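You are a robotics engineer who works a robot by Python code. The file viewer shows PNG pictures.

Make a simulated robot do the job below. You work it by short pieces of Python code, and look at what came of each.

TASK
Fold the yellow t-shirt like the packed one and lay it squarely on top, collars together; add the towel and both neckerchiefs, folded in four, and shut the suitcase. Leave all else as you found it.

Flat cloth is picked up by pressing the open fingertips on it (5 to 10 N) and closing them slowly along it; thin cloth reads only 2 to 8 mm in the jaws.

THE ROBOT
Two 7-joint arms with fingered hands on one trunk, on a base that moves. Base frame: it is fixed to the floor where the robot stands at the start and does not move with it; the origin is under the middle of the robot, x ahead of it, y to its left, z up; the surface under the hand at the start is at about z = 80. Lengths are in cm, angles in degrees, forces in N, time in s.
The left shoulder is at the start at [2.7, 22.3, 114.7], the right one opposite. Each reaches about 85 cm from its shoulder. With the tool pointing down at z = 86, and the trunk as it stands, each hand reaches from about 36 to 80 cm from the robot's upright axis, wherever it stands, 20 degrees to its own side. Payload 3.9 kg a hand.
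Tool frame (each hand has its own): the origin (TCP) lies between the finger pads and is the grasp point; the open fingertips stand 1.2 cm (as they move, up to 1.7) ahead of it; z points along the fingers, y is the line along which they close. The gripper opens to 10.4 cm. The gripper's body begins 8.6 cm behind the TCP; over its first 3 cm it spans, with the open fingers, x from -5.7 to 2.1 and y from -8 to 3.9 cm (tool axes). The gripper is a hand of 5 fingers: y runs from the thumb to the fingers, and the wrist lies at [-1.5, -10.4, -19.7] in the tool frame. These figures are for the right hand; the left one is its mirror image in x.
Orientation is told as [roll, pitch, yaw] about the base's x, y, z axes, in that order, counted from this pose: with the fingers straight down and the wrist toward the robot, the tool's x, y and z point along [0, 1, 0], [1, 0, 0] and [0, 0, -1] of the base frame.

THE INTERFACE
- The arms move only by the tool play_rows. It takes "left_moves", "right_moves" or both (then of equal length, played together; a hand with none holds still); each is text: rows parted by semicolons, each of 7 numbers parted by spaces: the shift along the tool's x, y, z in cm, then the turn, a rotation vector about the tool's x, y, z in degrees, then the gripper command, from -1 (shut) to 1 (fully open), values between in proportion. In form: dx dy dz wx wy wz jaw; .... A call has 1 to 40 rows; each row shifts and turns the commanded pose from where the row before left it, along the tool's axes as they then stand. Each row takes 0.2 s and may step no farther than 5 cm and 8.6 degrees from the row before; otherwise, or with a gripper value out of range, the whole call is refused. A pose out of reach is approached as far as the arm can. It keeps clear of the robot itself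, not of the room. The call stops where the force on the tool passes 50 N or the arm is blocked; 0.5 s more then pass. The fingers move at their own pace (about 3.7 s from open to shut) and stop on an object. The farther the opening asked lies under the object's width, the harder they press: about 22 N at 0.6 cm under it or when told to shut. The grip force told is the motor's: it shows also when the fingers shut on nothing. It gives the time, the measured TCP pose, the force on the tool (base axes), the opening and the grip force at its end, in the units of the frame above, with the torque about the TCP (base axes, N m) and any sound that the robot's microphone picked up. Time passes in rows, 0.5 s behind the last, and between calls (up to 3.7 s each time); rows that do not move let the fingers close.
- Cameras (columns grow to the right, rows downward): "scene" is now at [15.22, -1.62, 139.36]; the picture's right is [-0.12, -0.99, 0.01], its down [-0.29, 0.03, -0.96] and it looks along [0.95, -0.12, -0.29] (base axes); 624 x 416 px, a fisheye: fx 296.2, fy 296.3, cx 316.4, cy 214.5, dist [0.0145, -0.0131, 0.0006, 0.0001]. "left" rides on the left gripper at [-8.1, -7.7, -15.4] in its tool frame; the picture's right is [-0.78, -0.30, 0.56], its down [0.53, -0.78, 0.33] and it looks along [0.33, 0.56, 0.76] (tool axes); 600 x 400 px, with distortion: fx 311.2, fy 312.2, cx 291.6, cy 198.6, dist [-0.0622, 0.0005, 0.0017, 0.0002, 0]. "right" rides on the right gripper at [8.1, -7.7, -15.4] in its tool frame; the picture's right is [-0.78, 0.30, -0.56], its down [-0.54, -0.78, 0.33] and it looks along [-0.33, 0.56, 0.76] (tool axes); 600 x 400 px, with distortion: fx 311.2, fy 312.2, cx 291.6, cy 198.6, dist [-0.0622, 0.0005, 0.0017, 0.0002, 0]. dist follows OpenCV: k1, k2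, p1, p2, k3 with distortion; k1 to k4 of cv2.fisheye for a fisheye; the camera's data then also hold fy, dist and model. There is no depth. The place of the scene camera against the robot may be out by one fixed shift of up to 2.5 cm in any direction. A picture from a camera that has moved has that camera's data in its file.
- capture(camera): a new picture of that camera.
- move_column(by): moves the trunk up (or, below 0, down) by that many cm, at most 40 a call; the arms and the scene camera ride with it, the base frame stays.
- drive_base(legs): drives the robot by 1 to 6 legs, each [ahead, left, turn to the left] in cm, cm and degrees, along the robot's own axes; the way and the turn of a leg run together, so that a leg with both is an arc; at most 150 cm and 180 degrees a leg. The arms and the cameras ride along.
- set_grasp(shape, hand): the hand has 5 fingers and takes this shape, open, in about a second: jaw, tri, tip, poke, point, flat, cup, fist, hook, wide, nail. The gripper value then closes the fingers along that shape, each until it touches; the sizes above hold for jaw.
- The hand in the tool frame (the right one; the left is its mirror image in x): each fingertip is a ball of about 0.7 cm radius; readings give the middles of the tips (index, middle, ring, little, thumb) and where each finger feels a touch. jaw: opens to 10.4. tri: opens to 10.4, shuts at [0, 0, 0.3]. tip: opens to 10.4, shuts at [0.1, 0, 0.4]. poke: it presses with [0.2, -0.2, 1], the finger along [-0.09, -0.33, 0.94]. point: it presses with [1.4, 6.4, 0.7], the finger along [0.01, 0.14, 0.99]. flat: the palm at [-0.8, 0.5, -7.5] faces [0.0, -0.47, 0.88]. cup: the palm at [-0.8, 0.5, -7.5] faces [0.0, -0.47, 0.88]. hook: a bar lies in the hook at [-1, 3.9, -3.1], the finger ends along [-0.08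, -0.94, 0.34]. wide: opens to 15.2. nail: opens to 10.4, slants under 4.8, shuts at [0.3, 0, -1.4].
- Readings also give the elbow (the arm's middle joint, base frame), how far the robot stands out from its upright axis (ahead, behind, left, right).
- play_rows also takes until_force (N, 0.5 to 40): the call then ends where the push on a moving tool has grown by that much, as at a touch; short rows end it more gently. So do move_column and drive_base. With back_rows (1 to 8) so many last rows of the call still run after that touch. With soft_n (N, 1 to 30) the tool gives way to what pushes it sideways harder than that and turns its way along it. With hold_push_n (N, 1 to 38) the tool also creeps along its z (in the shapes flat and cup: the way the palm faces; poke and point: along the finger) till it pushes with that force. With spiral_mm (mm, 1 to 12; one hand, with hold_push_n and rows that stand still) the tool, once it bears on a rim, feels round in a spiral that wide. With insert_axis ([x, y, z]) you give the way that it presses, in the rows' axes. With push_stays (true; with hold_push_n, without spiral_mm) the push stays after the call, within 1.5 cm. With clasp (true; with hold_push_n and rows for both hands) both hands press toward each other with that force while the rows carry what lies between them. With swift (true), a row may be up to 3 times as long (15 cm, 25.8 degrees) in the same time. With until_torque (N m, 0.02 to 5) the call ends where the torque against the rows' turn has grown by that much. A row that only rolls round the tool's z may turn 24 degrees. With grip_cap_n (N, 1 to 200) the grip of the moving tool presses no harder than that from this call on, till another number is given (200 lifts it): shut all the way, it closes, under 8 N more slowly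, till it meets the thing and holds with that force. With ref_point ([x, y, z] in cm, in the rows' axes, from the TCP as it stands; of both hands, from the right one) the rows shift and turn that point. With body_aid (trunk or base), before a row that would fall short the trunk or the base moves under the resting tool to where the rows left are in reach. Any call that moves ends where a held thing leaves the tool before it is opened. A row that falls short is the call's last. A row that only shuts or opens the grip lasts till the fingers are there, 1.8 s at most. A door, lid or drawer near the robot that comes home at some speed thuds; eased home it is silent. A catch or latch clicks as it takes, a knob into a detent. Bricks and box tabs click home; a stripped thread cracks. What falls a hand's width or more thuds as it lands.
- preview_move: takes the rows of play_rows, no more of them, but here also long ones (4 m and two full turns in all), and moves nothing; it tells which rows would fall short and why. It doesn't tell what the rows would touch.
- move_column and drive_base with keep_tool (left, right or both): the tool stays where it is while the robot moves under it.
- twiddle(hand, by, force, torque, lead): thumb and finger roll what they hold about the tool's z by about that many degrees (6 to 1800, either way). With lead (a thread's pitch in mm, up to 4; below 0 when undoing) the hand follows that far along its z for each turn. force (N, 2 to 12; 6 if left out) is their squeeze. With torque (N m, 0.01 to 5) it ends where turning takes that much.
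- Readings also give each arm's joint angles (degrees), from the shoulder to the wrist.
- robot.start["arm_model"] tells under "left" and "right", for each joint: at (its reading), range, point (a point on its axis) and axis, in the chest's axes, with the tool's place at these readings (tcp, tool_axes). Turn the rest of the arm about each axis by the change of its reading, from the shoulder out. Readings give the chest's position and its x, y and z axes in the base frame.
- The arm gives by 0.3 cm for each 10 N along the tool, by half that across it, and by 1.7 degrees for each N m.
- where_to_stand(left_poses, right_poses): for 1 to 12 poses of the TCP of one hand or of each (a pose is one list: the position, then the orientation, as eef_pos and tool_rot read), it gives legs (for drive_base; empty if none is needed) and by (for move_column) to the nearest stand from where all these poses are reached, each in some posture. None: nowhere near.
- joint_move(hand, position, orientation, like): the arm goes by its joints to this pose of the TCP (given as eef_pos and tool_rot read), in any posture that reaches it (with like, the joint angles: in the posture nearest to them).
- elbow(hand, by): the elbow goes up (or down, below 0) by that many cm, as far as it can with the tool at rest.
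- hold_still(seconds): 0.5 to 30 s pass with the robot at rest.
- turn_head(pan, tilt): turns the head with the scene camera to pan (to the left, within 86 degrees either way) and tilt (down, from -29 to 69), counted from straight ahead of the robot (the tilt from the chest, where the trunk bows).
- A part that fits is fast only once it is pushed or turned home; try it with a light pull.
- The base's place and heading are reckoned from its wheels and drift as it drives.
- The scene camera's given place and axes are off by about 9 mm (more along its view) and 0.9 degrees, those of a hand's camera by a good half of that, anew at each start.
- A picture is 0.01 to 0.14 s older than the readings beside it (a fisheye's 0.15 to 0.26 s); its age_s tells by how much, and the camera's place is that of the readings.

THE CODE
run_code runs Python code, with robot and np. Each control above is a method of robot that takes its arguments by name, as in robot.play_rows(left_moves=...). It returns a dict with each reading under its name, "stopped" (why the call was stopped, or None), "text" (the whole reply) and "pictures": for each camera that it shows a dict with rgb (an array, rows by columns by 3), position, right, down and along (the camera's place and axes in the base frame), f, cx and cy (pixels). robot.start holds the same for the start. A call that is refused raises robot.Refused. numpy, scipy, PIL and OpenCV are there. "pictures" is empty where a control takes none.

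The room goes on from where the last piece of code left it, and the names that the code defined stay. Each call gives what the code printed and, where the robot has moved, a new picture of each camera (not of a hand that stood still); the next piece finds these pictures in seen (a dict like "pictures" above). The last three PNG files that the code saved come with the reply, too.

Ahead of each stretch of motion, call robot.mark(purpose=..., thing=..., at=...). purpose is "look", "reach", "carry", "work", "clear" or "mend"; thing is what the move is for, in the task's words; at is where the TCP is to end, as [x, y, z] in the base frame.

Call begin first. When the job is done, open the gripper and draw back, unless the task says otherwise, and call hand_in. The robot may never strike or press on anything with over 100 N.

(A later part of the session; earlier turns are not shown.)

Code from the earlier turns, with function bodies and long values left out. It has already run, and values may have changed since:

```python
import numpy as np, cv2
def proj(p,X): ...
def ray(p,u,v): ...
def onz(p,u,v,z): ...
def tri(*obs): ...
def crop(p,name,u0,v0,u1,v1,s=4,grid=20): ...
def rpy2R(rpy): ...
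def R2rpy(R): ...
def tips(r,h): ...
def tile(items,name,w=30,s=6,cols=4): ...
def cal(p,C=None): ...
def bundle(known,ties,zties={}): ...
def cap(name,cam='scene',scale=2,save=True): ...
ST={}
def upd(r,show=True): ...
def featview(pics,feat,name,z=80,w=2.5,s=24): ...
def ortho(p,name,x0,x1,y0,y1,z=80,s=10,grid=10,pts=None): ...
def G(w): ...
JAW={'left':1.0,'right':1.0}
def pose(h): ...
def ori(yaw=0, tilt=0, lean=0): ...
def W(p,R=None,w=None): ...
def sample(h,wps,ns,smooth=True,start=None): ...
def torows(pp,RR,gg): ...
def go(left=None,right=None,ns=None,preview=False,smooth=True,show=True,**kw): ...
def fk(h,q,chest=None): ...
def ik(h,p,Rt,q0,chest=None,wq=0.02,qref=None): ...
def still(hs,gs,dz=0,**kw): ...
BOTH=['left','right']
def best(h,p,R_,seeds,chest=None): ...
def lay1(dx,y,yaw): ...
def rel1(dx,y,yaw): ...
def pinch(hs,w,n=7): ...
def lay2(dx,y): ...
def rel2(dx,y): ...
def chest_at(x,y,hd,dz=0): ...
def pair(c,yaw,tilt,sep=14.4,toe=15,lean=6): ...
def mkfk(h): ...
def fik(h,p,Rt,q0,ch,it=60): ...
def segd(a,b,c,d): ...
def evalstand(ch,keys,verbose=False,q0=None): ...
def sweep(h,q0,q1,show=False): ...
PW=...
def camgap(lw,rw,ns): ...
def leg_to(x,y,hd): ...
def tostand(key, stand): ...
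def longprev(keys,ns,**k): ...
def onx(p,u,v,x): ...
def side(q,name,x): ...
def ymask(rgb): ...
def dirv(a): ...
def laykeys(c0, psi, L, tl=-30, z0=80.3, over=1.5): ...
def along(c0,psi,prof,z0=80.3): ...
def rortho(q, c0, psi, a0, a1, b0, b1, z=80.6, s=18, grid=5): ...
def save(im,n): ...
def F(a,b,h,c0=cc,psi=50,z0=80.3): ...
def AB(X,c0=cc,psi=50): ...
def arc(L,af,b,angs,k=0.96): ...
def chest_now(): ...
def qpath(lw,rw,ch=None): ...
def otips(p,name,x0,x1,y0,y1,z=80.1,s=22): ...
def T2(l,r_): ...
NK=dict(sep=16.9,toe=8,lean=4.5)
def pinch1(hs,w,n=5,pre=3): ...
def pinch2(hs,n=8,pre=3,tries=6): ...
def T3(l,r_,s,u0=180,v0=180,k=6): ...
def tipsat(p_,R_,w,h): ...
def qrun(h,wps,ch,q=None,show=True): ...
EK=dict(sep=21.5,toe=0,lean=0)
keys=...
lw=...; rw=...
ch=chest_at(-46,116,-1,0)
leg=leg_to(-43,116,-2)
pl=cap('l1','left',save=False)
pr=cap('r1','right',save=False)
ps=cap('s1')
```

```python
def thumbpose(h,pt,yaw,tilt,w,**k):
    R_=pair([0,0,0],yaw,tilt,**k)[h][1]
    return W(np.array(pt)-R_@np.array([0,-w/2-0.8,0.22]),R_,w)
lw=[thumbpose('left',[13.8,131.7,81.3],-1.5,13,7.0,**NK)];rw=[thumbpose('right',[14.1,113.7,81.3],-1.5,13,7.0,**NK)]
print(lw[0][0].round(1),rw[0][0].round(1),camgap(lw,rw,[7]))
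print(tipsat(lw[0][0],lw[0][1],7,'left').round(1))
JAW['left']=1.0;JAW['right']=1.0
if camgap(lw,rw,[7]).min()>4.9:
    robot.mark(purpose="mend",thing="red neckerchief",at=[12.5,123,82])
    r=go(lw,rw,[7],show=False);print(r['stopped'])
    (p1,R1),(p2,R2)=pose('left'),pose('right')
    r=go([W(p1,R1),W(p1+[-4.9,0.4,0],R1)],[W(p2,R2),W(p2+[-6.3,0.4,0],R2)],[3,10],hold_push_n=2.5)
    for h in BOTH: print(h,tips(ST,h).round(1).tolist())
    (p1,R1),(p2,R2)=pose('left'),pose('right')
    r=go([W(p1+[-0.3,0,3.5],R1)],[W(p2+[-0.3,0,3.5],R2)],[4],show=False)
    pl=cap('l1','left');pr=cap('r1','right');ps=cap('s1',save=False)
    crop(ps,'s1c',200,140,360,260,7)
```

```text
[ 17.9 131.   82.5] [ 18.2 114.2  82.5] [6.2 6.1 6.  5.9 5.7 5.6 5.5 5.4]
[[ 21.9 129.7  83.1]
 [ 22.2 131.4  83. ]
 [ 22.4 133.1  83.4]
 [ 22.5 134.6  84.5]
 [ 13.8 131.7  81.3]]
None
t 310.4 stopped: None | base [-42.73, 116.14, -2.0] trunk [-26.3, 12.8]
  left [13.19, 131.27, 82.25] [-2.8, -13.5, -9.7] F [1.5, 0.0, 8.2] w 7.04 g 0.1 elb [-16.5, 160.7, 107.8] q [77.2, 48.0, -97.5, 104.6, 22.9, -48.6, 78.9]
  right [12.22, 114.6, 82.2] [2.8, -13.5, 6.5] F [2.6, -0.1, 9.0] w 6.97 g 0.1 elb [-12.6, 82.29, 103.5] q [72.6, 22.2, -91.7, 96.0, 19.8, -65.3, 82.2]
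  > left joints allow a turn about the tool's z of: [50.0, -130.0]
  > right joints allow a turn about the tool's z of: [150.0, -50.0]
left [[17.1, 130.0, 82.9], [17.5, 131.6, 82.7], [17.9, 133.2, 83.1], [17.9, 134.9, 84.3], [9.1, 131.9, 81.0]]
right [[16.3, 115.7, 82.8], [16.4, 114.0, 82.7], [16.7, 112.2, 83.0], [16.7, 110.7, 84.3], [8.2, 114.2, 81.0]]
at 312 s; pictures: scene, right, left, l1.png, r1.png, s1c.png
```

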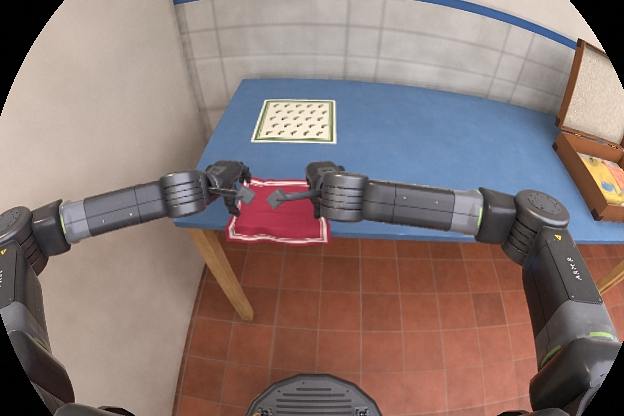

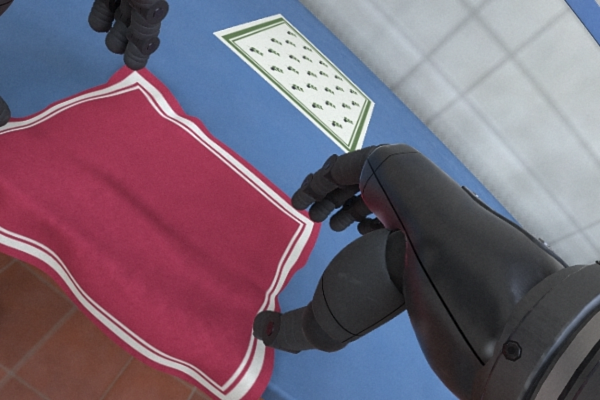

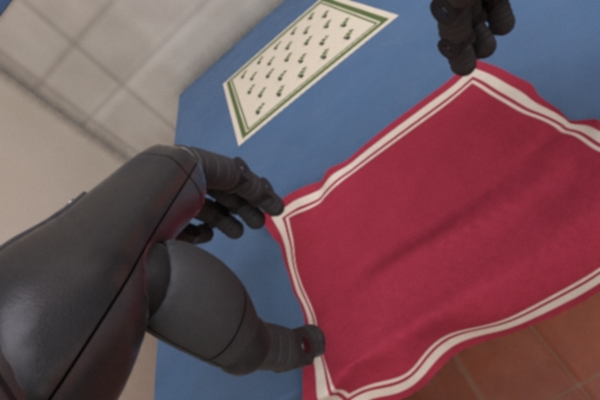

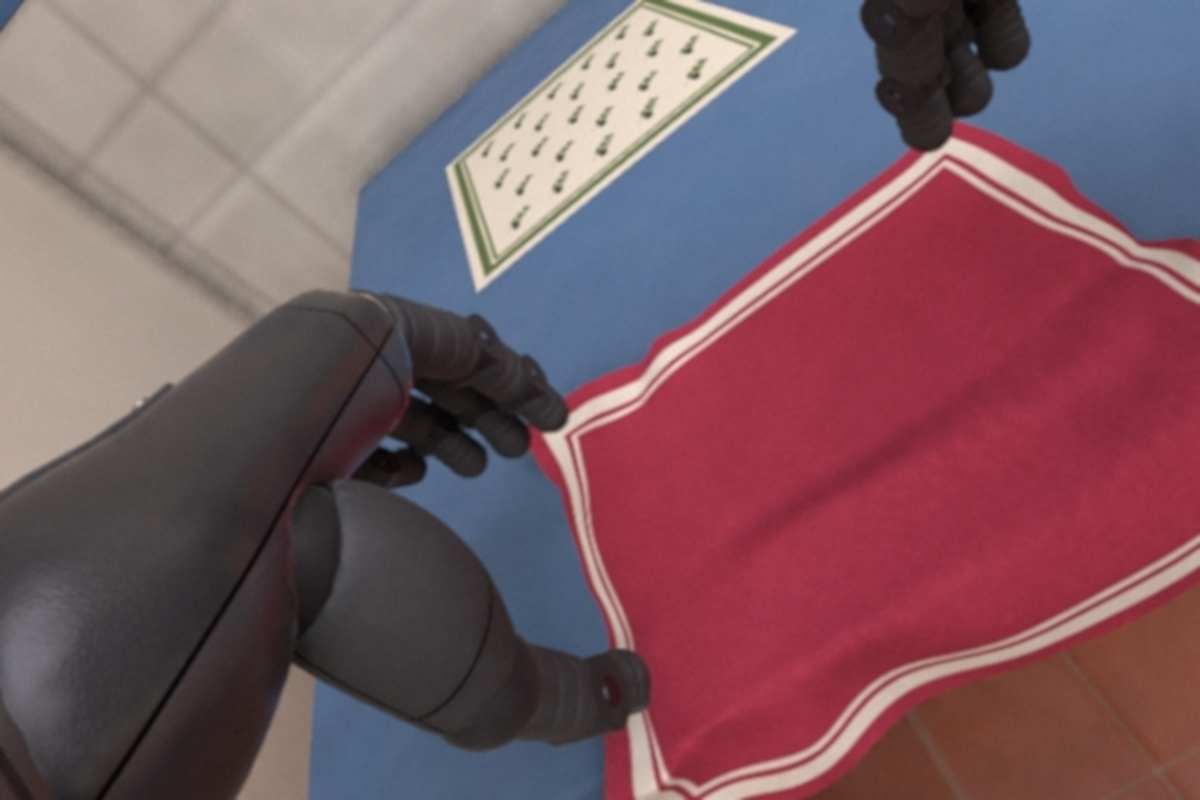

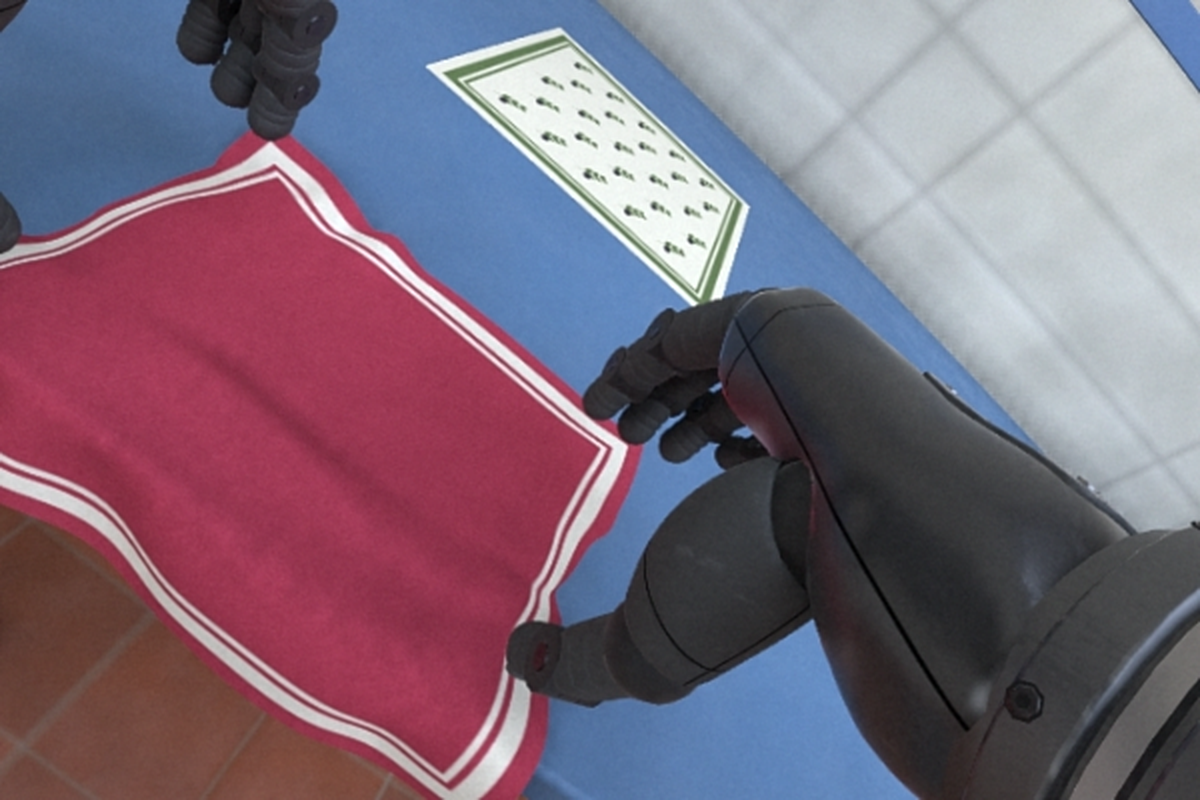

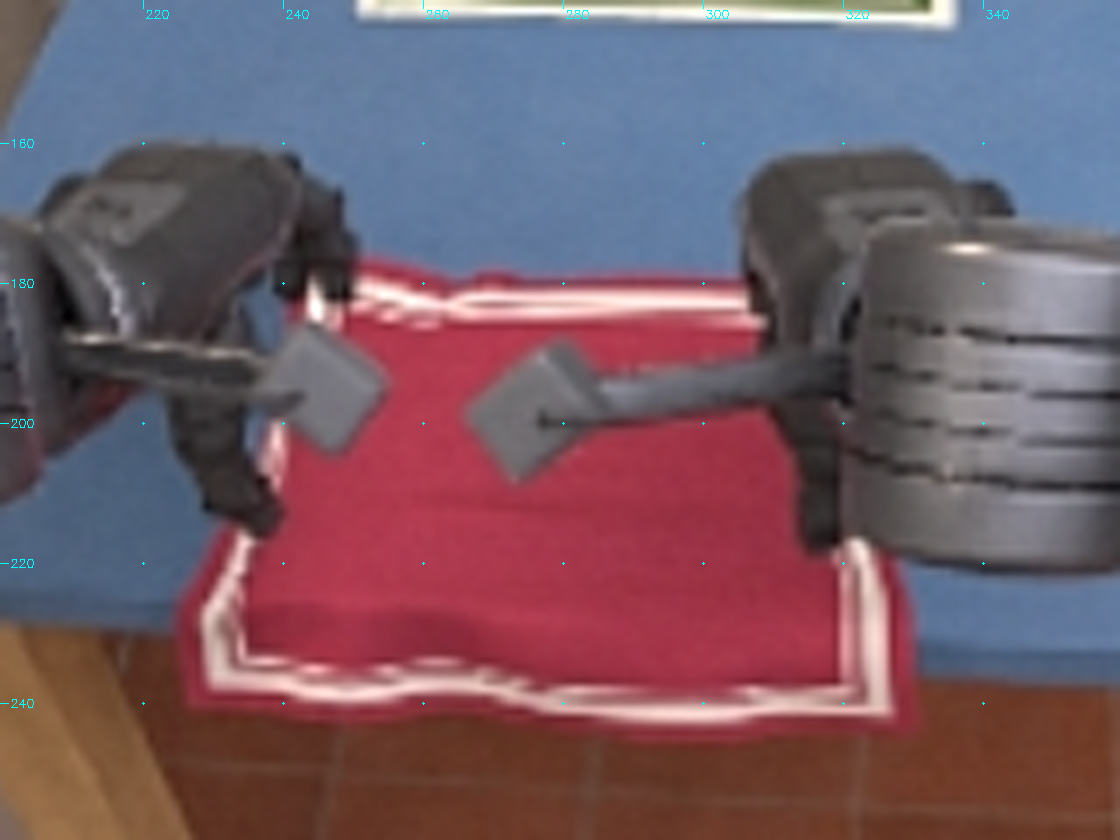

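```python
def TS(l,r_,s): return T3(l,r_,s,200,140,7)
print('near right white inner corner',TS(None,(447,782),(845,690)))
print('near left inner corner',TS((668,783),None,(247,660)))
print('wave notch',TS((880,678),(100,500),(450,660)))
def edgepts(p_,pts,z=80): return [onz(cal(p_),u,v,z)[:2].round(2).tolist() for u,v in pts]
print('table edge right cam',edgepts(pr,[(272,383),(290,396)]))
print('table edge scene',edgepts(ps,[(200+20/7-.5,140+603/7-.5),(200+160/7-.5,140+612/7-.5),(200+950/7-.5,140+651/7-.5),(200+1100/7-.5,140+655/7-.5)]))
otips(pl,'o_l',-2,28,106,140,s=26);otips(pr,'o_r',-2,28,106,140,s=26);otips(ps,'o_s',-2,28,106,140,s=26)
```

```text
near right white inner corner (array([  5.07, 113.34,  79.21]), [array([-2.7,  1.3]), array([ 0.4, -0.6])])
near left inner corner (array([  8.67, 134.61,  76.45]), [array([ 6.8, -0.1]), array([-1.6, -1. ])])
wave notch (array([  7.94, 126.88,  76.78]), [array([ 2. , -1.5]), array([-0.9, -2. ]), array([-0.2,  0.3])])
table edge right cam [[6.73, 110.61], [6.57, 109.07]]
table edge scene [[8.36, 141.59], [7.91, 136.39], [5.8, 110.03], [5.49, 105.17]]
at 312 s; pictures: o_l.png, o_r.png, o_s.png
```

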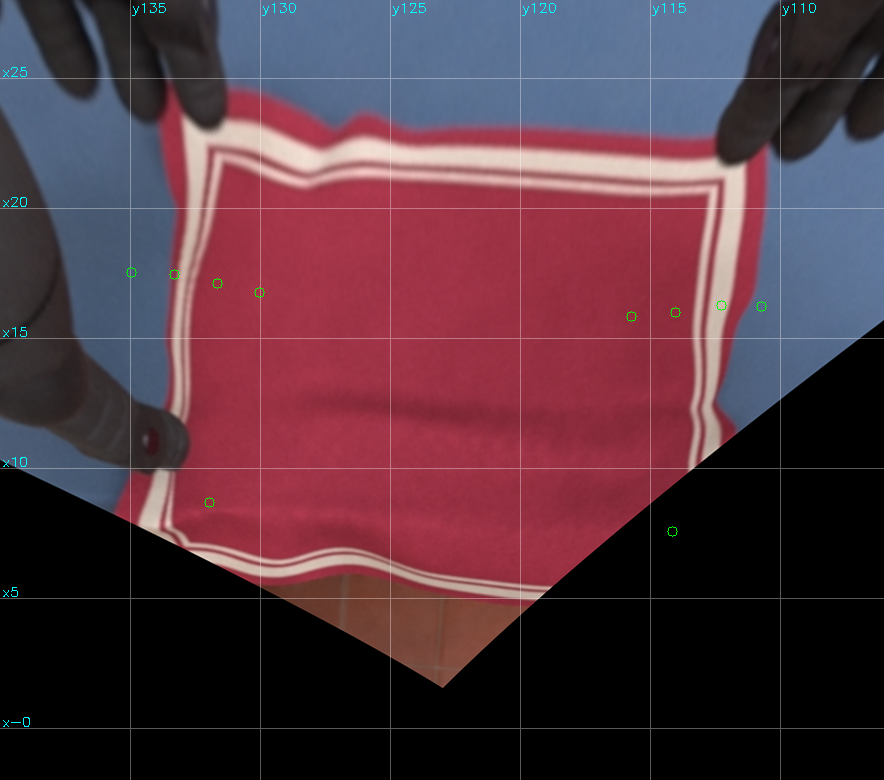

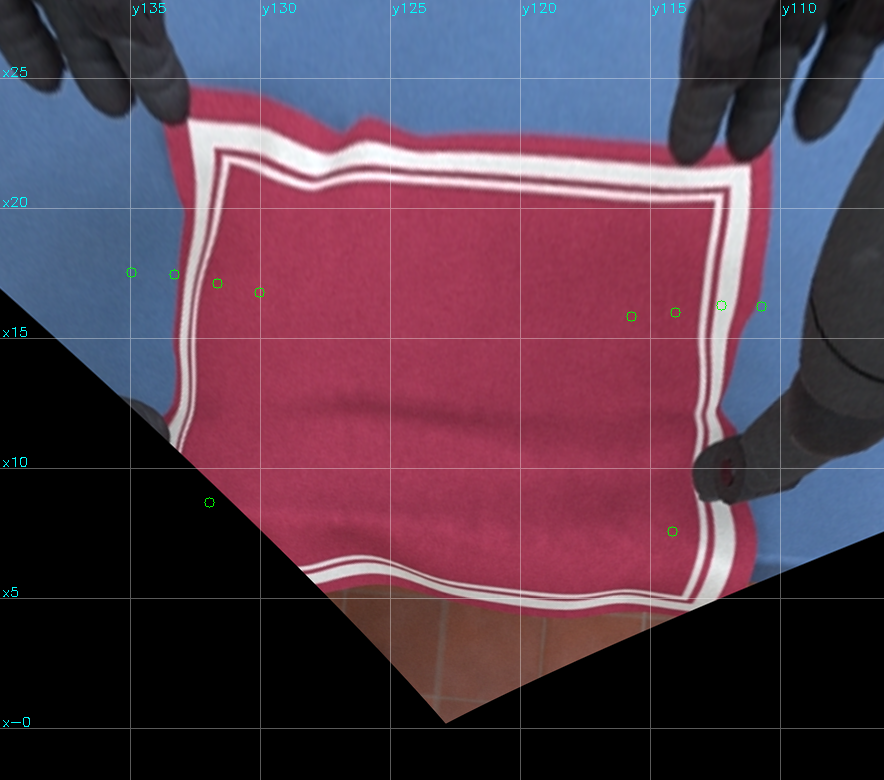

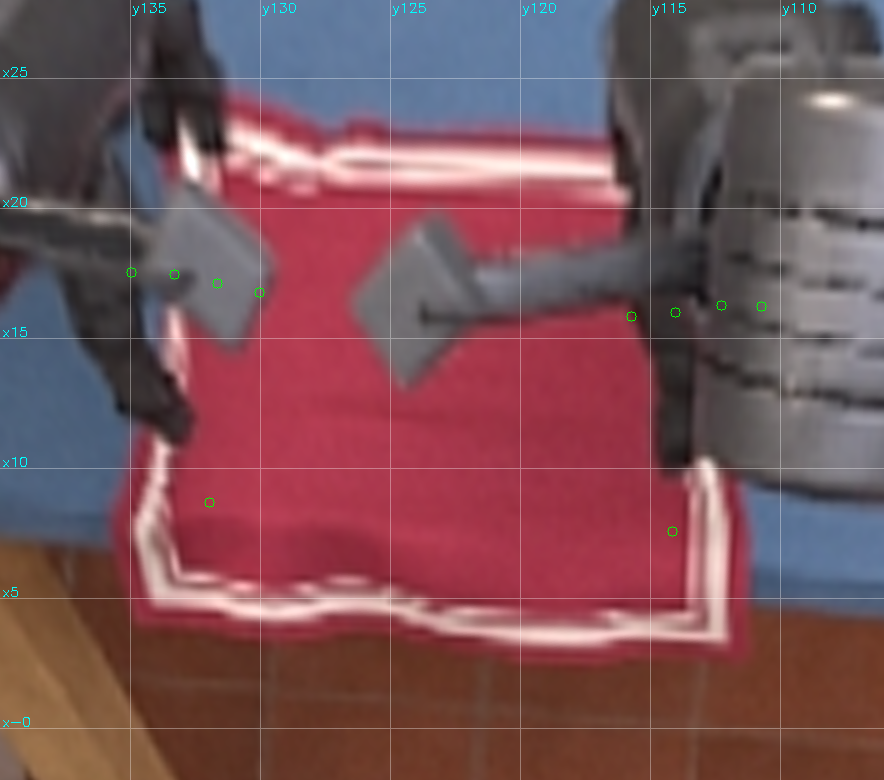

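```python
EK=dict(sep=20,toe=0,lean=4)
EY=-4.4
keys=[([8.5,123.1,87],-3,35),([4,123.2,85.5],-4,60),([2,123.4,81.5],EY,82),([2.5,123.5,78.5],EY,100),([9,123.2,78.5],EY,100),([6,123.3,80.5],EY,100),([6,123.3,86],EY,85),([9,123.2,96],EY,60),([14,123,107],EY,35)]
lw,rw=PW(keys,**EK)
qpath(lw,rw)
longprev(keys,[1]*len(keys),**EK)
print(camgap(lw,rw,[2]*len(keys)))
```

```text
left [  9.  133.1  87. ] [ 61.  57. -89. 122. -15. -62.  97.] 0.0 22.0 elb [-22. 164. 104.]
left [  4.7 133.2  85.5] [ 37.  55. -85. 118. -65. -69. 116.] 0.0 26.0 elb [-27. 164.  98.]
left [  2.8 133.4  81.5] [  22.   44.  -76.   93. -101.  -79.  136.] 0.0 36.0 elb [-30. 159.  91.]
left [  3.3 133.5  78.5] [  20.   28.  -68.   62. -121.  -95.  153.] 0.0 19.0 elb [-30. 152.  86.]
left [  9.8 133.2  78.5] [  30.   22.  -74.   48. -114.  -95.  160.] 0.0 12.0 elb [-25. 149.  87.]
left [  6.8 133.3  80.5] [  25.   28.  -70.   62. -117.  -92.  153.] 0.0 19.0 elb [-27. 152.  87.]
left [  6.8 133.3  86. ] [  21.   42.  -65.   95. -103.  -70.  136.] 0.0 36.0 elb [-30. 159.  91.]
left [  9.8 133.2  96. ] [ 29.  53. -53. 125. -45. -53.  93.] 0.0 19.0 elb [-28. 163.  96.]
left [ 14.8 133.  107. ] [ 68.  51. -54. 120.  24. -69.  61.] 0.0 24.0 elb [-18. 162. 106.]
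right [  8.  113.1  87. ] [ 61.  25. -89. 113. -14. -86.  92.] 0.0 29.0 elb [-16.  81.  98.]
right [  3.3 113.2  85.5] [ 33.  23. -82. 108. -65. -80.  93.] 0.0 35.0 elb [-26.  82.  88.]
right [  1.2 113.4  81.5] [  20.   16.  -75.   84. -104.  -79.  116.] 0.0 36.0 elb [-32.  86.  84.]
right [  1.7 113.5  78.5] [  21.    4.  -70.   51. -125.  -95.  138.] 0.0 20.0 elb [-31.  93.  84.]
right [  8.2 113.2  78.5] [  30.   -3.  -71.   32. -119.  -96.  147.] 0.0 19.0 elb [-26.  97.  86.]
right [  5.2 113.3  80.5] [  25.    4.  -70.   51. -122.  -92.  137.] 0.0 23.0 elb [-28.  93.  84.]
right [  5.2 113.3  86. ] [  20.   15.  -66.   86. -107.  -70.  116.] 0.0 38.0 elb [-31.  87.  84.]
right [  8.2 113.2  96. ] [ 26.  13. -54. 115. -56. -63.  67.] 0.0 29.0 elb [-28.  88.  85.]
right [ 13.2 113.  107. ] [ 58.   7. -46. 112.  -7. -93.  48.] 0.0 22.0 elb [-14.  90.  97.]
['every row is in reach']
[5.4 6.4 6.  6.  6.  6.  6.  6.  6.  6.  6.  6.  6.  6.  6.  6.  6.  6.
 6. ]
at 312 s; pictures: scene
```

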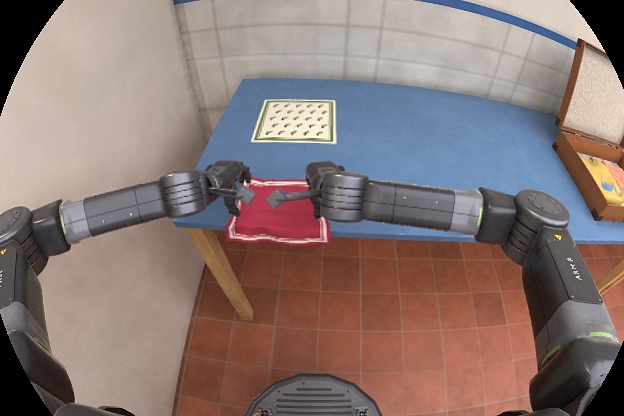

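```python
keys=[([8.5,123.1,87],-3,35),([4,123.2,85.3],-4,60),([2,123.4,81.5],EY,81),([2.2,123.5,78.6],EY,95)]
lw,rw=PW(keys,w=6.2,**EK)
robot.mark(purpose="reach",thing="red neckerchief",at=[2.2,123.5,78.6])
r=go(lw,rw,[4,4,4,4])
pl=cap('l1','left');pr=cap('r1','right');ps=cap('s1',save=False)
crop(ps,'s1c',200,160,360,300,7)
for h in BOTH: print(h,tips(ST,h).round(1).tolist())
```

```text
t 315.6 stopped: None | base [-42.73, 116.14, -2.0] trunk [-26.3, 12.8]
  left [2.92, 133.44, 78.57] [173.6, -85.0, 178.0] F [0.0, -0.5, 0.4] w 6.23 g 0.1 elb [-24.0, 154.2, 90.5] q [36.3, 33.3, -100.9, 70.3, -96.4, -104.5, 144.5]
  right [1.38, 113.49, 78.64] [-177.8, -84.8, 177.7] F [0.4, -0.2, 3.4] w 6.12 g 0.0 elb [-25.0, 90.2, 86.3] q [33.9, 8.7, -99.3, 59.8, -95.7, -104.1, 128.3]
  > left joints allow a turn about the tool's z of: [300.0, -40.0]
  > right joints allow a turn about the tool's z of: [50.0, -250.0]
left [[2.9, 132.8, 82.4], [3.2, 134.4, 82.3], [3.0, 136.1, 82.5], [2.1, 137.8, 82.3], [3.5, 133.4, 74.7]]
right [[1.4, 114.1, 82.5], [1.5, 112.4, 82.5], [1.0, 110.7, 82.5], [-0.1, 109.3, 82.3], [2.1, 113.5, 74.8]]
at 316 s; pictures: scene, right, left, l1.png, r1.png, s1c.png
```

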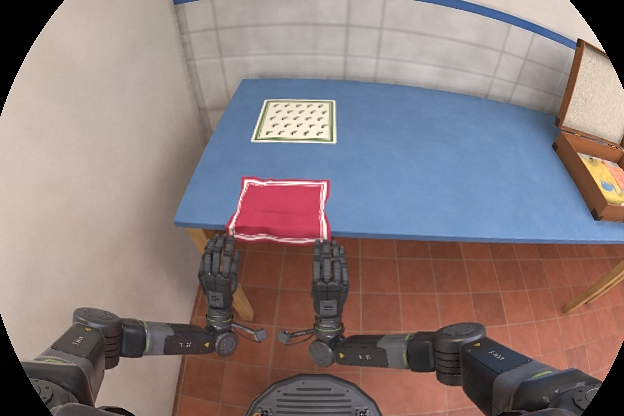

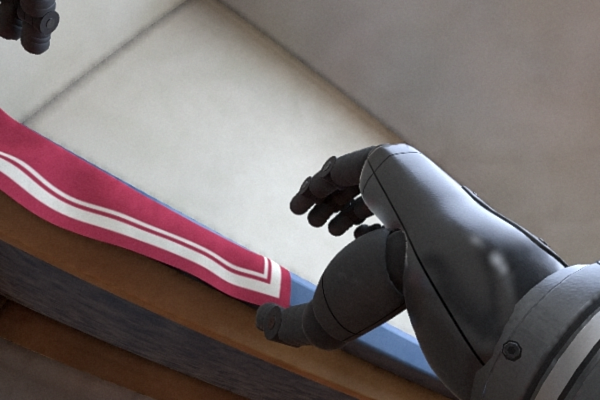

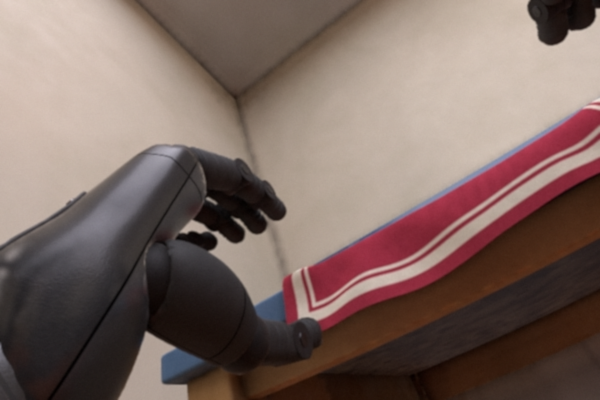

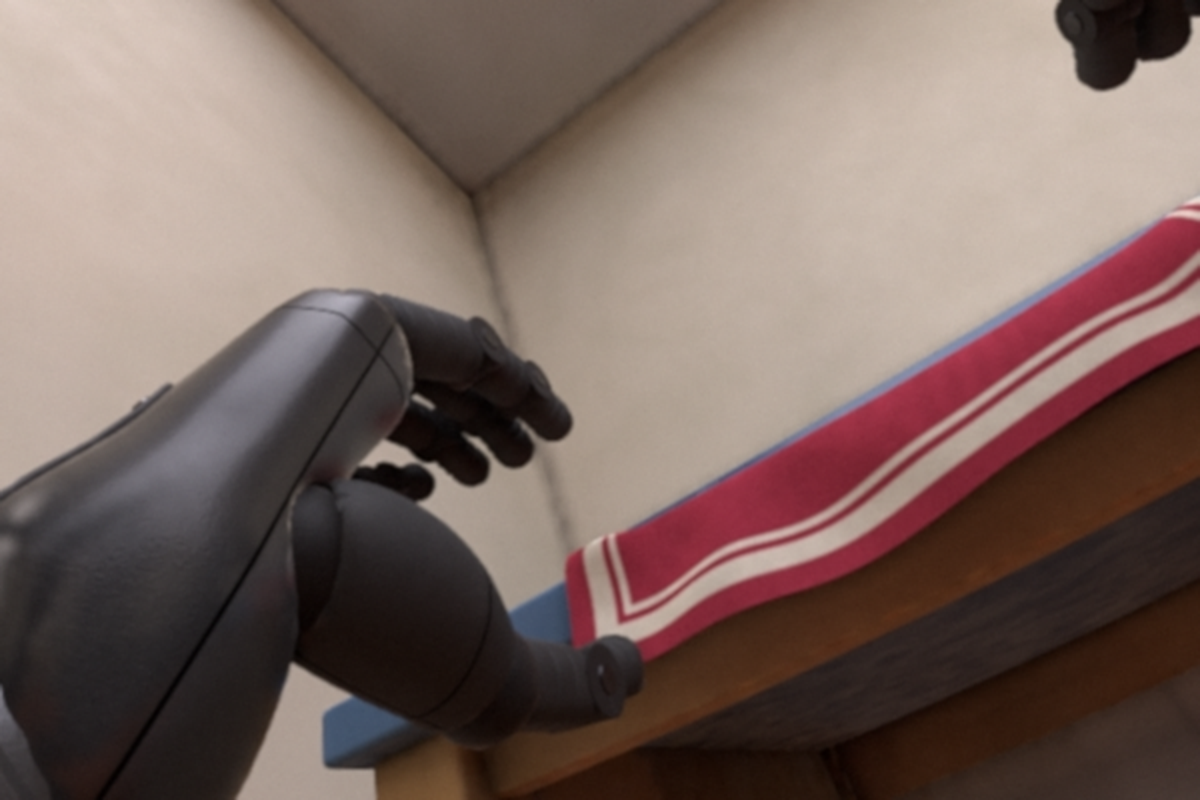

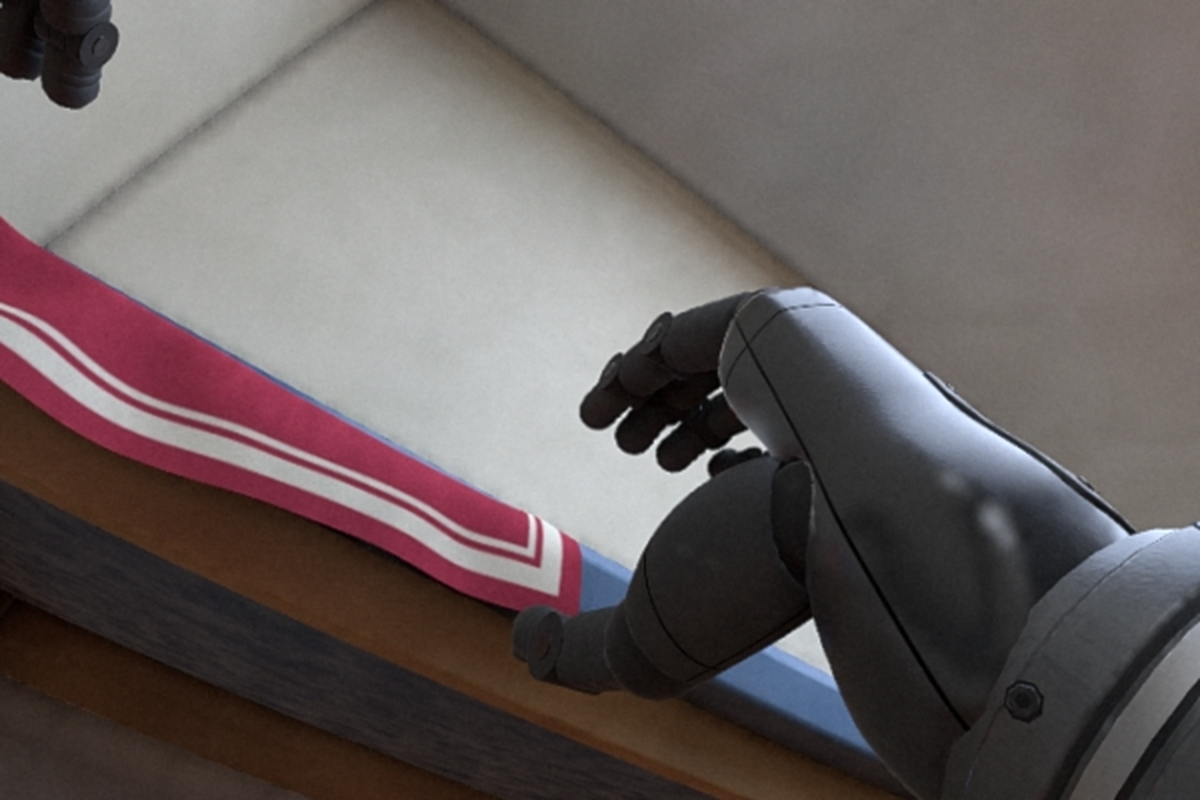

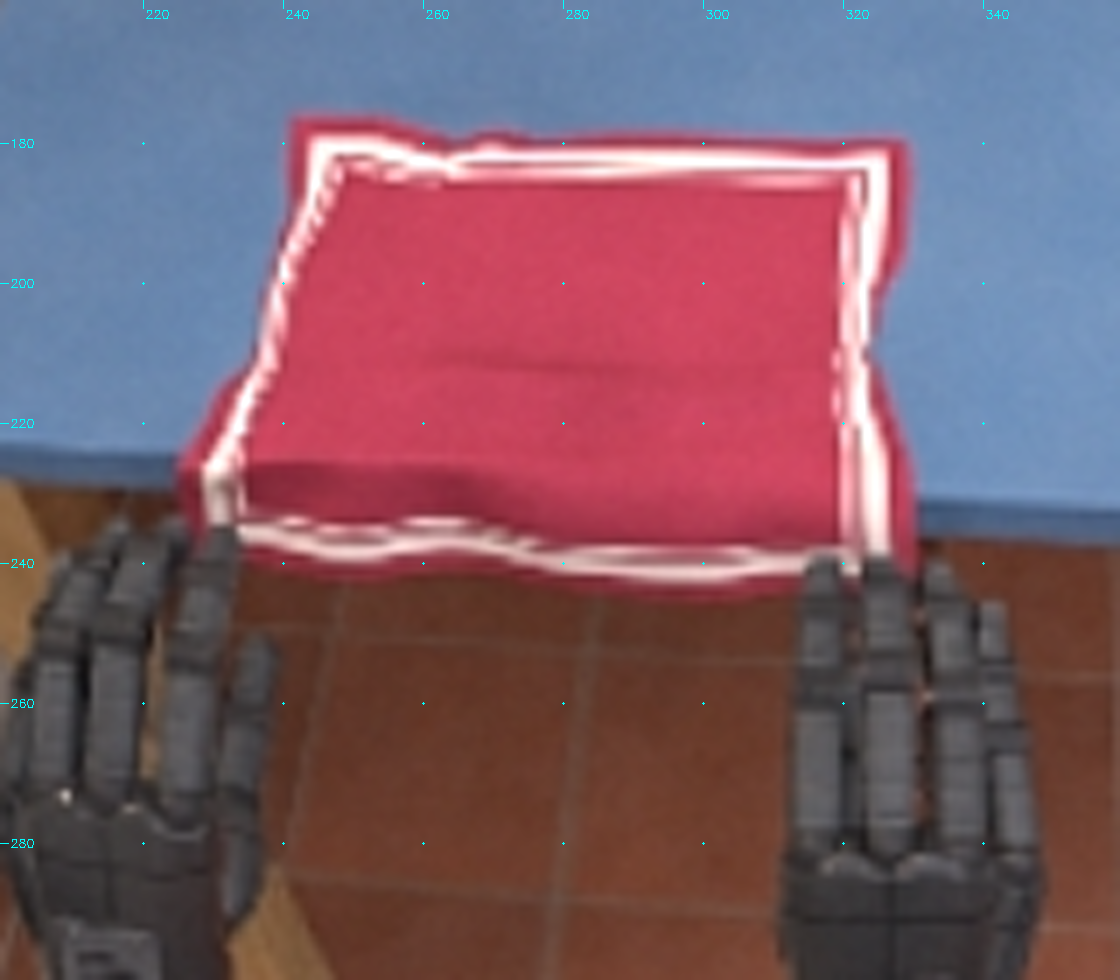

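```python
print('R white outer corner',TS(None,(558,596),(888,712)))
print('R inner corner',TS(None,(535,558),(845,690)))
print('L inner corner',TS((628,616),None,(247,660)))
print('L white outer',TS((598,645),None,(210,688)))
def ray_(p_,u,v):
    c=cal(p_);q=onz(c,u,v,c['position'][2]+10);d=q-c['position'];return np.array(c['position']),d/np.linalg.norm(d)
# table top edge (z=80) and lower edge
for nm,p_,pts in (('R top edge',pr,[(600,555),(700,610),(820,672)]),('R strip',pr,[(60,255),(300,395),(480,493)]),('L top edge',pl,[(520,607),(560,585),(330,710)]),('L strip',pl,[(650,518),(900,370),(1150,225)])):
    print(nm,[onz(cal(p_),u/2,v/2,80)[:2].round(2).tolist() for u,v in pts])
for z in (77.0,77.5):
    print(z,'R lower edge',[onz(cal(pr),u/2,v/2,z)[:2].round(2).tolist() for u,v in [(720,680),(860,755)]],'R apron top',[onz(cal(pr),u/2,v/2,z)[:2].round(2).tolist() for u,v in [(700,710),(870,798)]])
def onx(p_,u,v,xf):
    o,d=ray_(p_,u,v);t=10
    for i in range(5):
        q=o+d*t;t+=(xf(q[1])-q[0])/d[0]
    return (o+d*t).round(2).tolist()
for off in (1.0,2.0):
    xf=lambda y:6.6+(y-113.3)*0.077-off
    print(off,'R bottom',[onx(pr,u/2,v/2,xf) for u,v in [(150,466),(330,530),(430,575),(515,610)]])
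    print(off,'L bottom',[onx(pl,u/2,v/2,xf) for u,v in [(645,661),(740,610),(850,575)]])
print(cal(pl)['position'],cal(pr)['position'])
```

```text
R white outer corner (array([  4.91, 111.81,  77.49]), [array([-2.7, -1.6]), array([0.8, 0.4])])
R inner corner (array([  5.15, 113.12,  78.43]), [array([-4.1, -2.5]), array([1.4, 0.5])])
L inner corner (array([  7.57, 133.94,  77.41]), [array([ 1. , -0.3]), array([-0.3,  0.1])])
L white outer (array([  6.92, 135.17,  76.75]), [array([-1.4,  0.4]), array([ 0.4, -0.1])])
R top edge [[5.44, 109.98], [5.16, 104.76], [4.52, 97.69]]
R strip [[6.95, 130.63], [6.61, 122.34], [6.03, 115.27]]
L top edge [[8.83, 138.57], [8.63, 136.59], [9.98, 149.73]]
L strip [[7.01, 131.98], [5.83, 122.74], [5.23, 114.87]]
77.0 R lower edge [[3.56, 104.76], [3.66, 95.97]] R apron top [[7.21, 102.1], [7.83, 88.86]]
77.5 R lower edge [[4.69, 103.64], [4.79, 94.27]] R apron top [[8.57, 100.8], [9.23, 86.7]]
1.0 R bottom [[6.47, 124.6, 75.56], [6.06, 119.32, 76.26], [5.8, 115.86, 76.38], [5.55, 112.67, 76.57]]
1.0 L bottom [[7.18, 133.79, 75.75], [6.91, 130.36, 75.9], [6.66, 127.05, 75.42]]
2.0 R bottom [[5.46, 124.46, 75.25], [5.07, 119.45, 75.91], [4.82, 116.16, 76.03], [4.59, 113.13, 76.21]]
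2.0 L bottom [[6.15, 133.46, 75.46], [5.9, 130.2, 75.6], [5.66, 127.07, 75.15]]
[-12.15 127.41  70.23] [-13.63 121.84  69.36]
at 316 s; pictures: none, as the robot has not moved
```

```python
EX={'left':(8.2,133.3),'right':(6.3,113.4)}
def scoop(h,steps,yaw=EY,tilt=95,w=6.2,e=None):
    e=e or EX[h];d=dirv(yaw)
    return [thumbpose(h,[e[0]+d[0]*a,e[1]+d[1]*a,z],yaw,tilt,w,**EK) for a,z in steps]
lw=scoop('left',[(-2.5,74.1),(1.2,74.1),(1.0,75.3),(-0.3,76.0),(-1.5,76.5)])
rw=scoop('right',[(-2.5,74.5),(1.2,74.5),(1.0,75.6),(-0.3,76.1),(-1.5,76.5)])
print([w_[0].round(1).tolist() for w_ in lw],[w_[0].round(1).tolist() for w_ in rw])
t=go(lw,rw,[2,4,3,3,3],preview=True)['text']
if 'every row is in reach' in t:
    robot.mark(purpose="reach",thing="red neckerchief",at=[5.2,123.3,80.3])
    r=go(lw,rw,[2,4,3,3,3],until_force=6)
    pl=cap('l1','left');pr=cap('r1','right');ps=cap('s1',save=False)
    crop(ps,'s1c',200,160,360,300,7)
    for h in BOTH: print(h,tips(ST,h).round(1).tolist())
```

```text
[[5.2, 133.5, 78.0], [8.8, 133.3, 78.0], [8.6, 133.3, 79.2], [7.3, 133.4, 79.9], [6.1, 133.5, 80.4]] [[3.2, 113.6, 78.4], [6.9, 113.3, 78.4], [6.7, 113.4, 79.5], [5.4, 113.5, 80.0], [4.2, 113.5, 80.4]]
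every row is in reach
left fingertips at the last pose, as now bent (base frame): [[6.2, 132.9, 84.2], [6.4, 134.6, 84.2], [6.2, 136.2, 84.3], [5.4, 137.8, 84.1], [6.8, 133.4, 76.5]]
right fingertips at the last pose, as now bent (base frame): [[4.4, 114.2, 84.1], [4.4, 112.5, 84.1], [3.9, 110.8, 84.2], [2.8, 109.4, 84.0], [4.9, 113.5, 76.4]]
t 320.4 stopped: None | base [-42.73, 116.14, -2.0] trunk [-26.3, 12.8]
  left [6.09, 133.46, 80.41] [178.8, -85.1, 172.8] F [0.2, -0.8, 0.0] w 6.23 g 0.1 elb [-22.9, 154.4, 91.3] q [38.8, 33.7, -98.5, 70.7, -95.2, -100.4, 145.8]
  right [4.22, 113.57, 80.32] [-176.9, -85.4, 176.3] F [0.5, -0.2, 3.5] w 6.12 g 0.1 elb [-24.5, 90.0, 86.6] q [34.7, 9.1, -93.7, 60.8, -97.2, -98.7, 128.1]
  > left joints allow a turn about the tool's z of: [120.0, -40.0]
  > right joints allow a turn about the tool's z of: [50.0, -250.0]
left [[6.0, 132.9, 84.2], [6.3, 134.5, 84.2], [6.1, 136.2, 84.3], [5.3, 137.9, 84.1], [6.7, 133.3, 76.5]]
right [[4.3, 114.2, 84.1], [4.3, 112.5, 84.2], [3.8, 110.8, 84.2], [2.7, 109.4, 84.0], [4.9, 113.5, 76.4]]
at 320 s; pictures: scene, right, left, l1.png, r1.png, s1c.png
```

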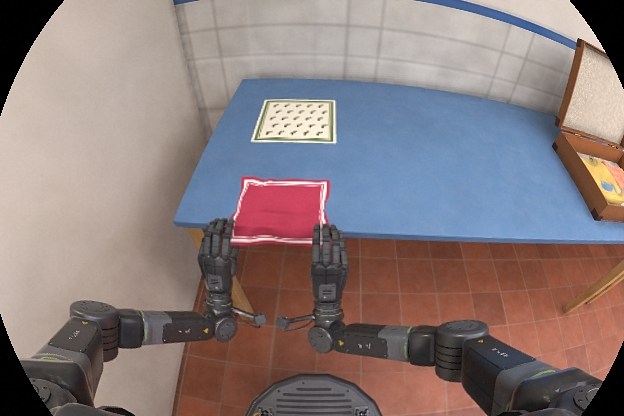

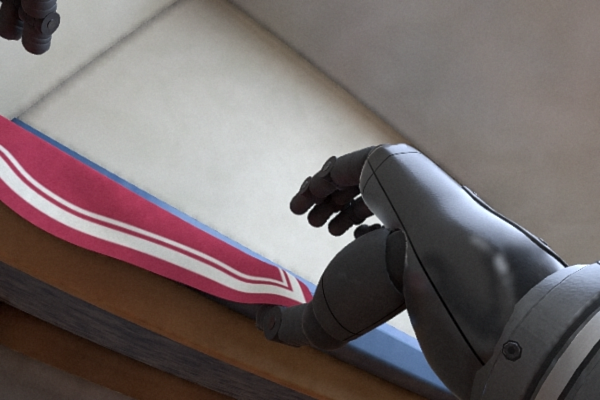

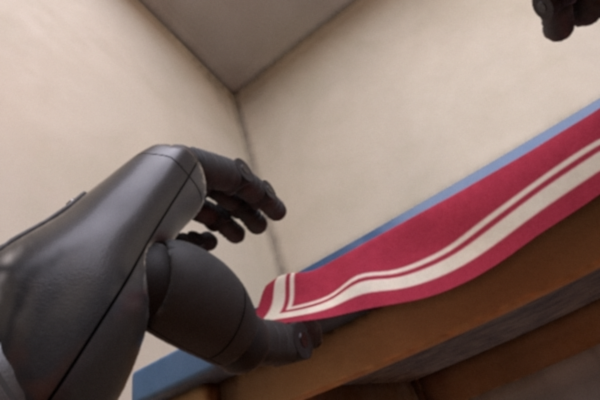

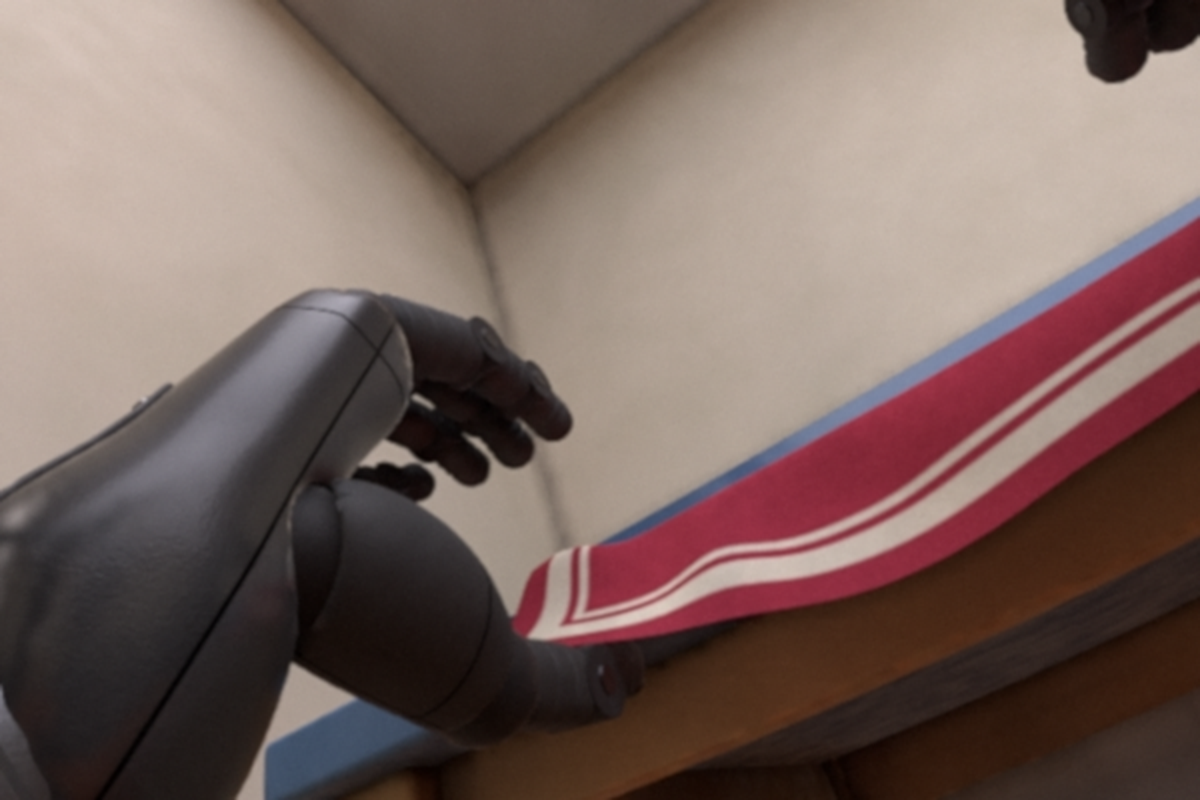

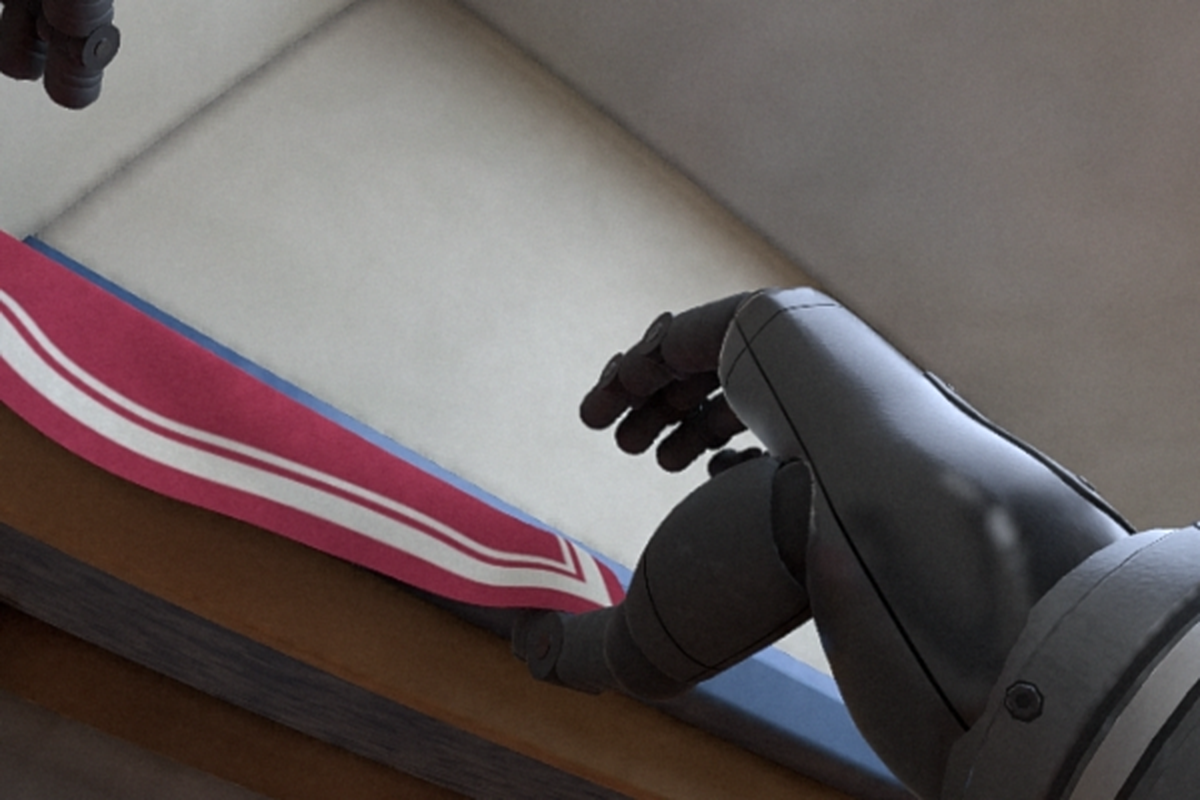

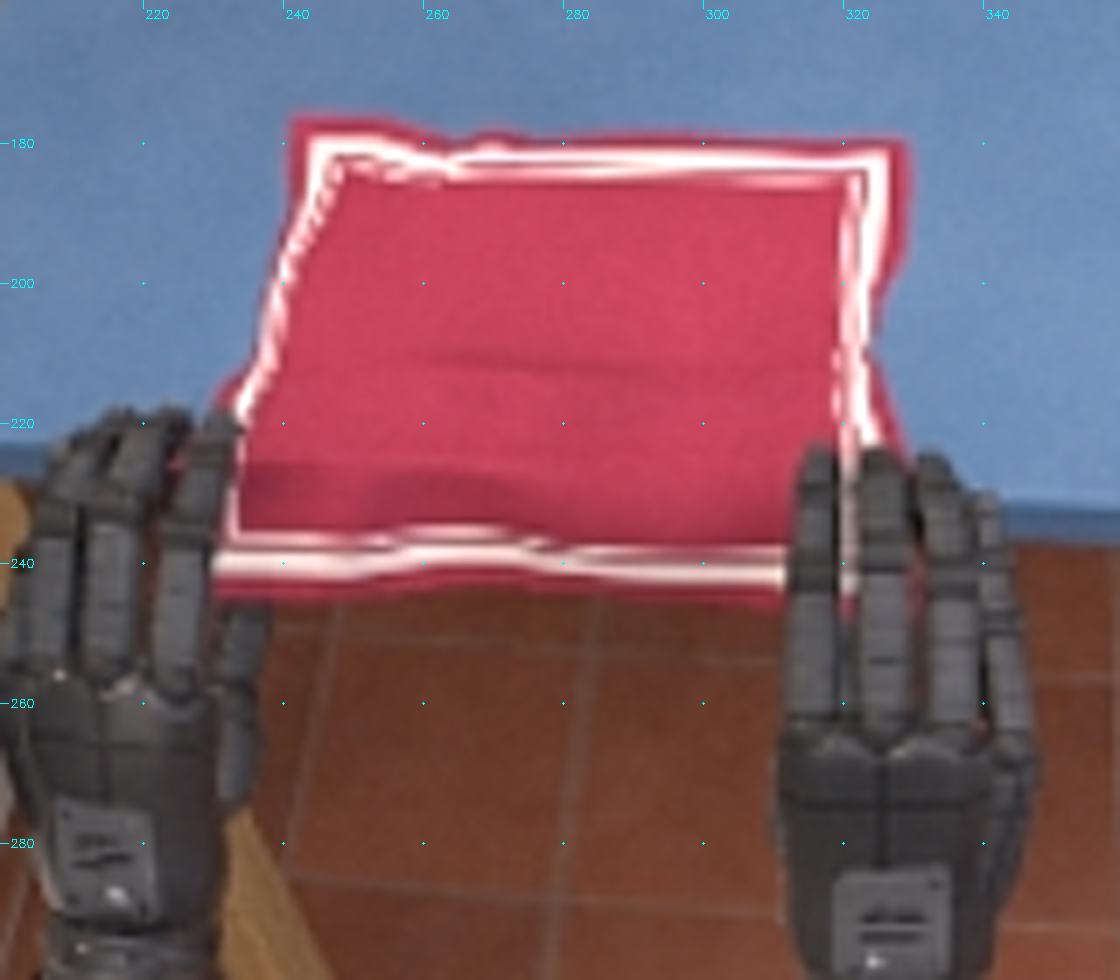

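```python
robot.mark(purpose="reach",thing="red neckerchief",at=[5.2,123.5,80.4])
r=still(BOTH,[-1,-1,-1])
for h in BOTH: print(h,ST[h+'_fingertips'],ST.get(h+'_touch'))
if r['stopped'] is None:
    robot.mark(purpose="work",thing="red neckerchief",at=[7,123.3,88])
    lw,rw=PW([([5.6,123.4,84],EY,88),([7,123.3,88],EY,78)],**EK)
    r=go(lw,rw,[5,4])
pl=cap('l1','left');pr=cap('r1','right');ps=cap('s1',save=False)
crop(ps,'s1c',200,140,360,280,7)
```

```text
t 324.0 stopped: None | base [-42.73, 116.14, -2.0] trunk [-26.3, 12.8]
  left [6.12, 133.46, 80.39] [178.9, -85.1, 172.7] F [0.2, -0.9, 0.0] w 0.0 g 21.5 elb [-22.9, 154.4, 91.3] q [38.9, 33.7, -98.5, 70.7, -95.2, -100.4, 145.8]
  right [4.25, 113.57, 80.3] [-176.7, -85.4, 176.1] F [0.6, -0.1, 3.4] w 0.0 g 21.9 elb [-24.5, 90.1, 86.6] q [34.7, 9.1, -93.7, 60.7, -97.2, -98.7, 128.1]
  > left_mean force: [0.27, -0.91, 0.08]
  > right_mean force: [0.64, -0.2, 3.36]
  > left joints allow a turn about the tool's z of: [120.0, -40.0]
  > right joints allow a turn about the tool's z of: [50.0, -250.0]
left [[-0.76, -0.03, 0.33], [1.27, -0.09, 0.32], [2.67, 0.04, -0.02], [4.3, 4.1, -1.25], [0.2, -0.66, 0.32]] [None, None, None, None, [0.08, -5.96, 0.78]]
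right [[0.84, 0.19, 0.4], [-0.96, -0.02, 0.53], [-2.77, -0.05, -0.06], [-4.19, 0.09, -1.13], [0.19, -0.59, 0.22]] [None, None, None, None, [-0.03, -5.98, 0.76]]
t 326.4 stopped: None | base [-42.73, 116.14, -2.0] trunk [-26.3, 12.8]
  left [7.81, 133.27, 87.98] [-3.1, -78.3, -5.1] F [0.3, -0.5, -0.1] w 0.0 g 21.8 elb [-23.4, 161.4, 97.7] q [46.4, 49.3, -95.3, 103.8, -80.2, -80.7, 128.9]
  right [6.22, 113.37, 88.03] [1.8, -78.3, -2.1] F [0.3, -0.1, 2.7] w 0.0 g 21.9 elb [-23.0, 83.6, 89.2] q [39.5, 20.4, -87.8, 95.0, -79.9, -83.8, 105.9]
  > left joints allow a turn about the tool's z of: [100.0, -180.0]
  > right joints allow a turn about the tool's z of: [110.0, -210.0]
at 327 s; pictures: scene, right, left, l1.png, r1.png, s1c.png
```

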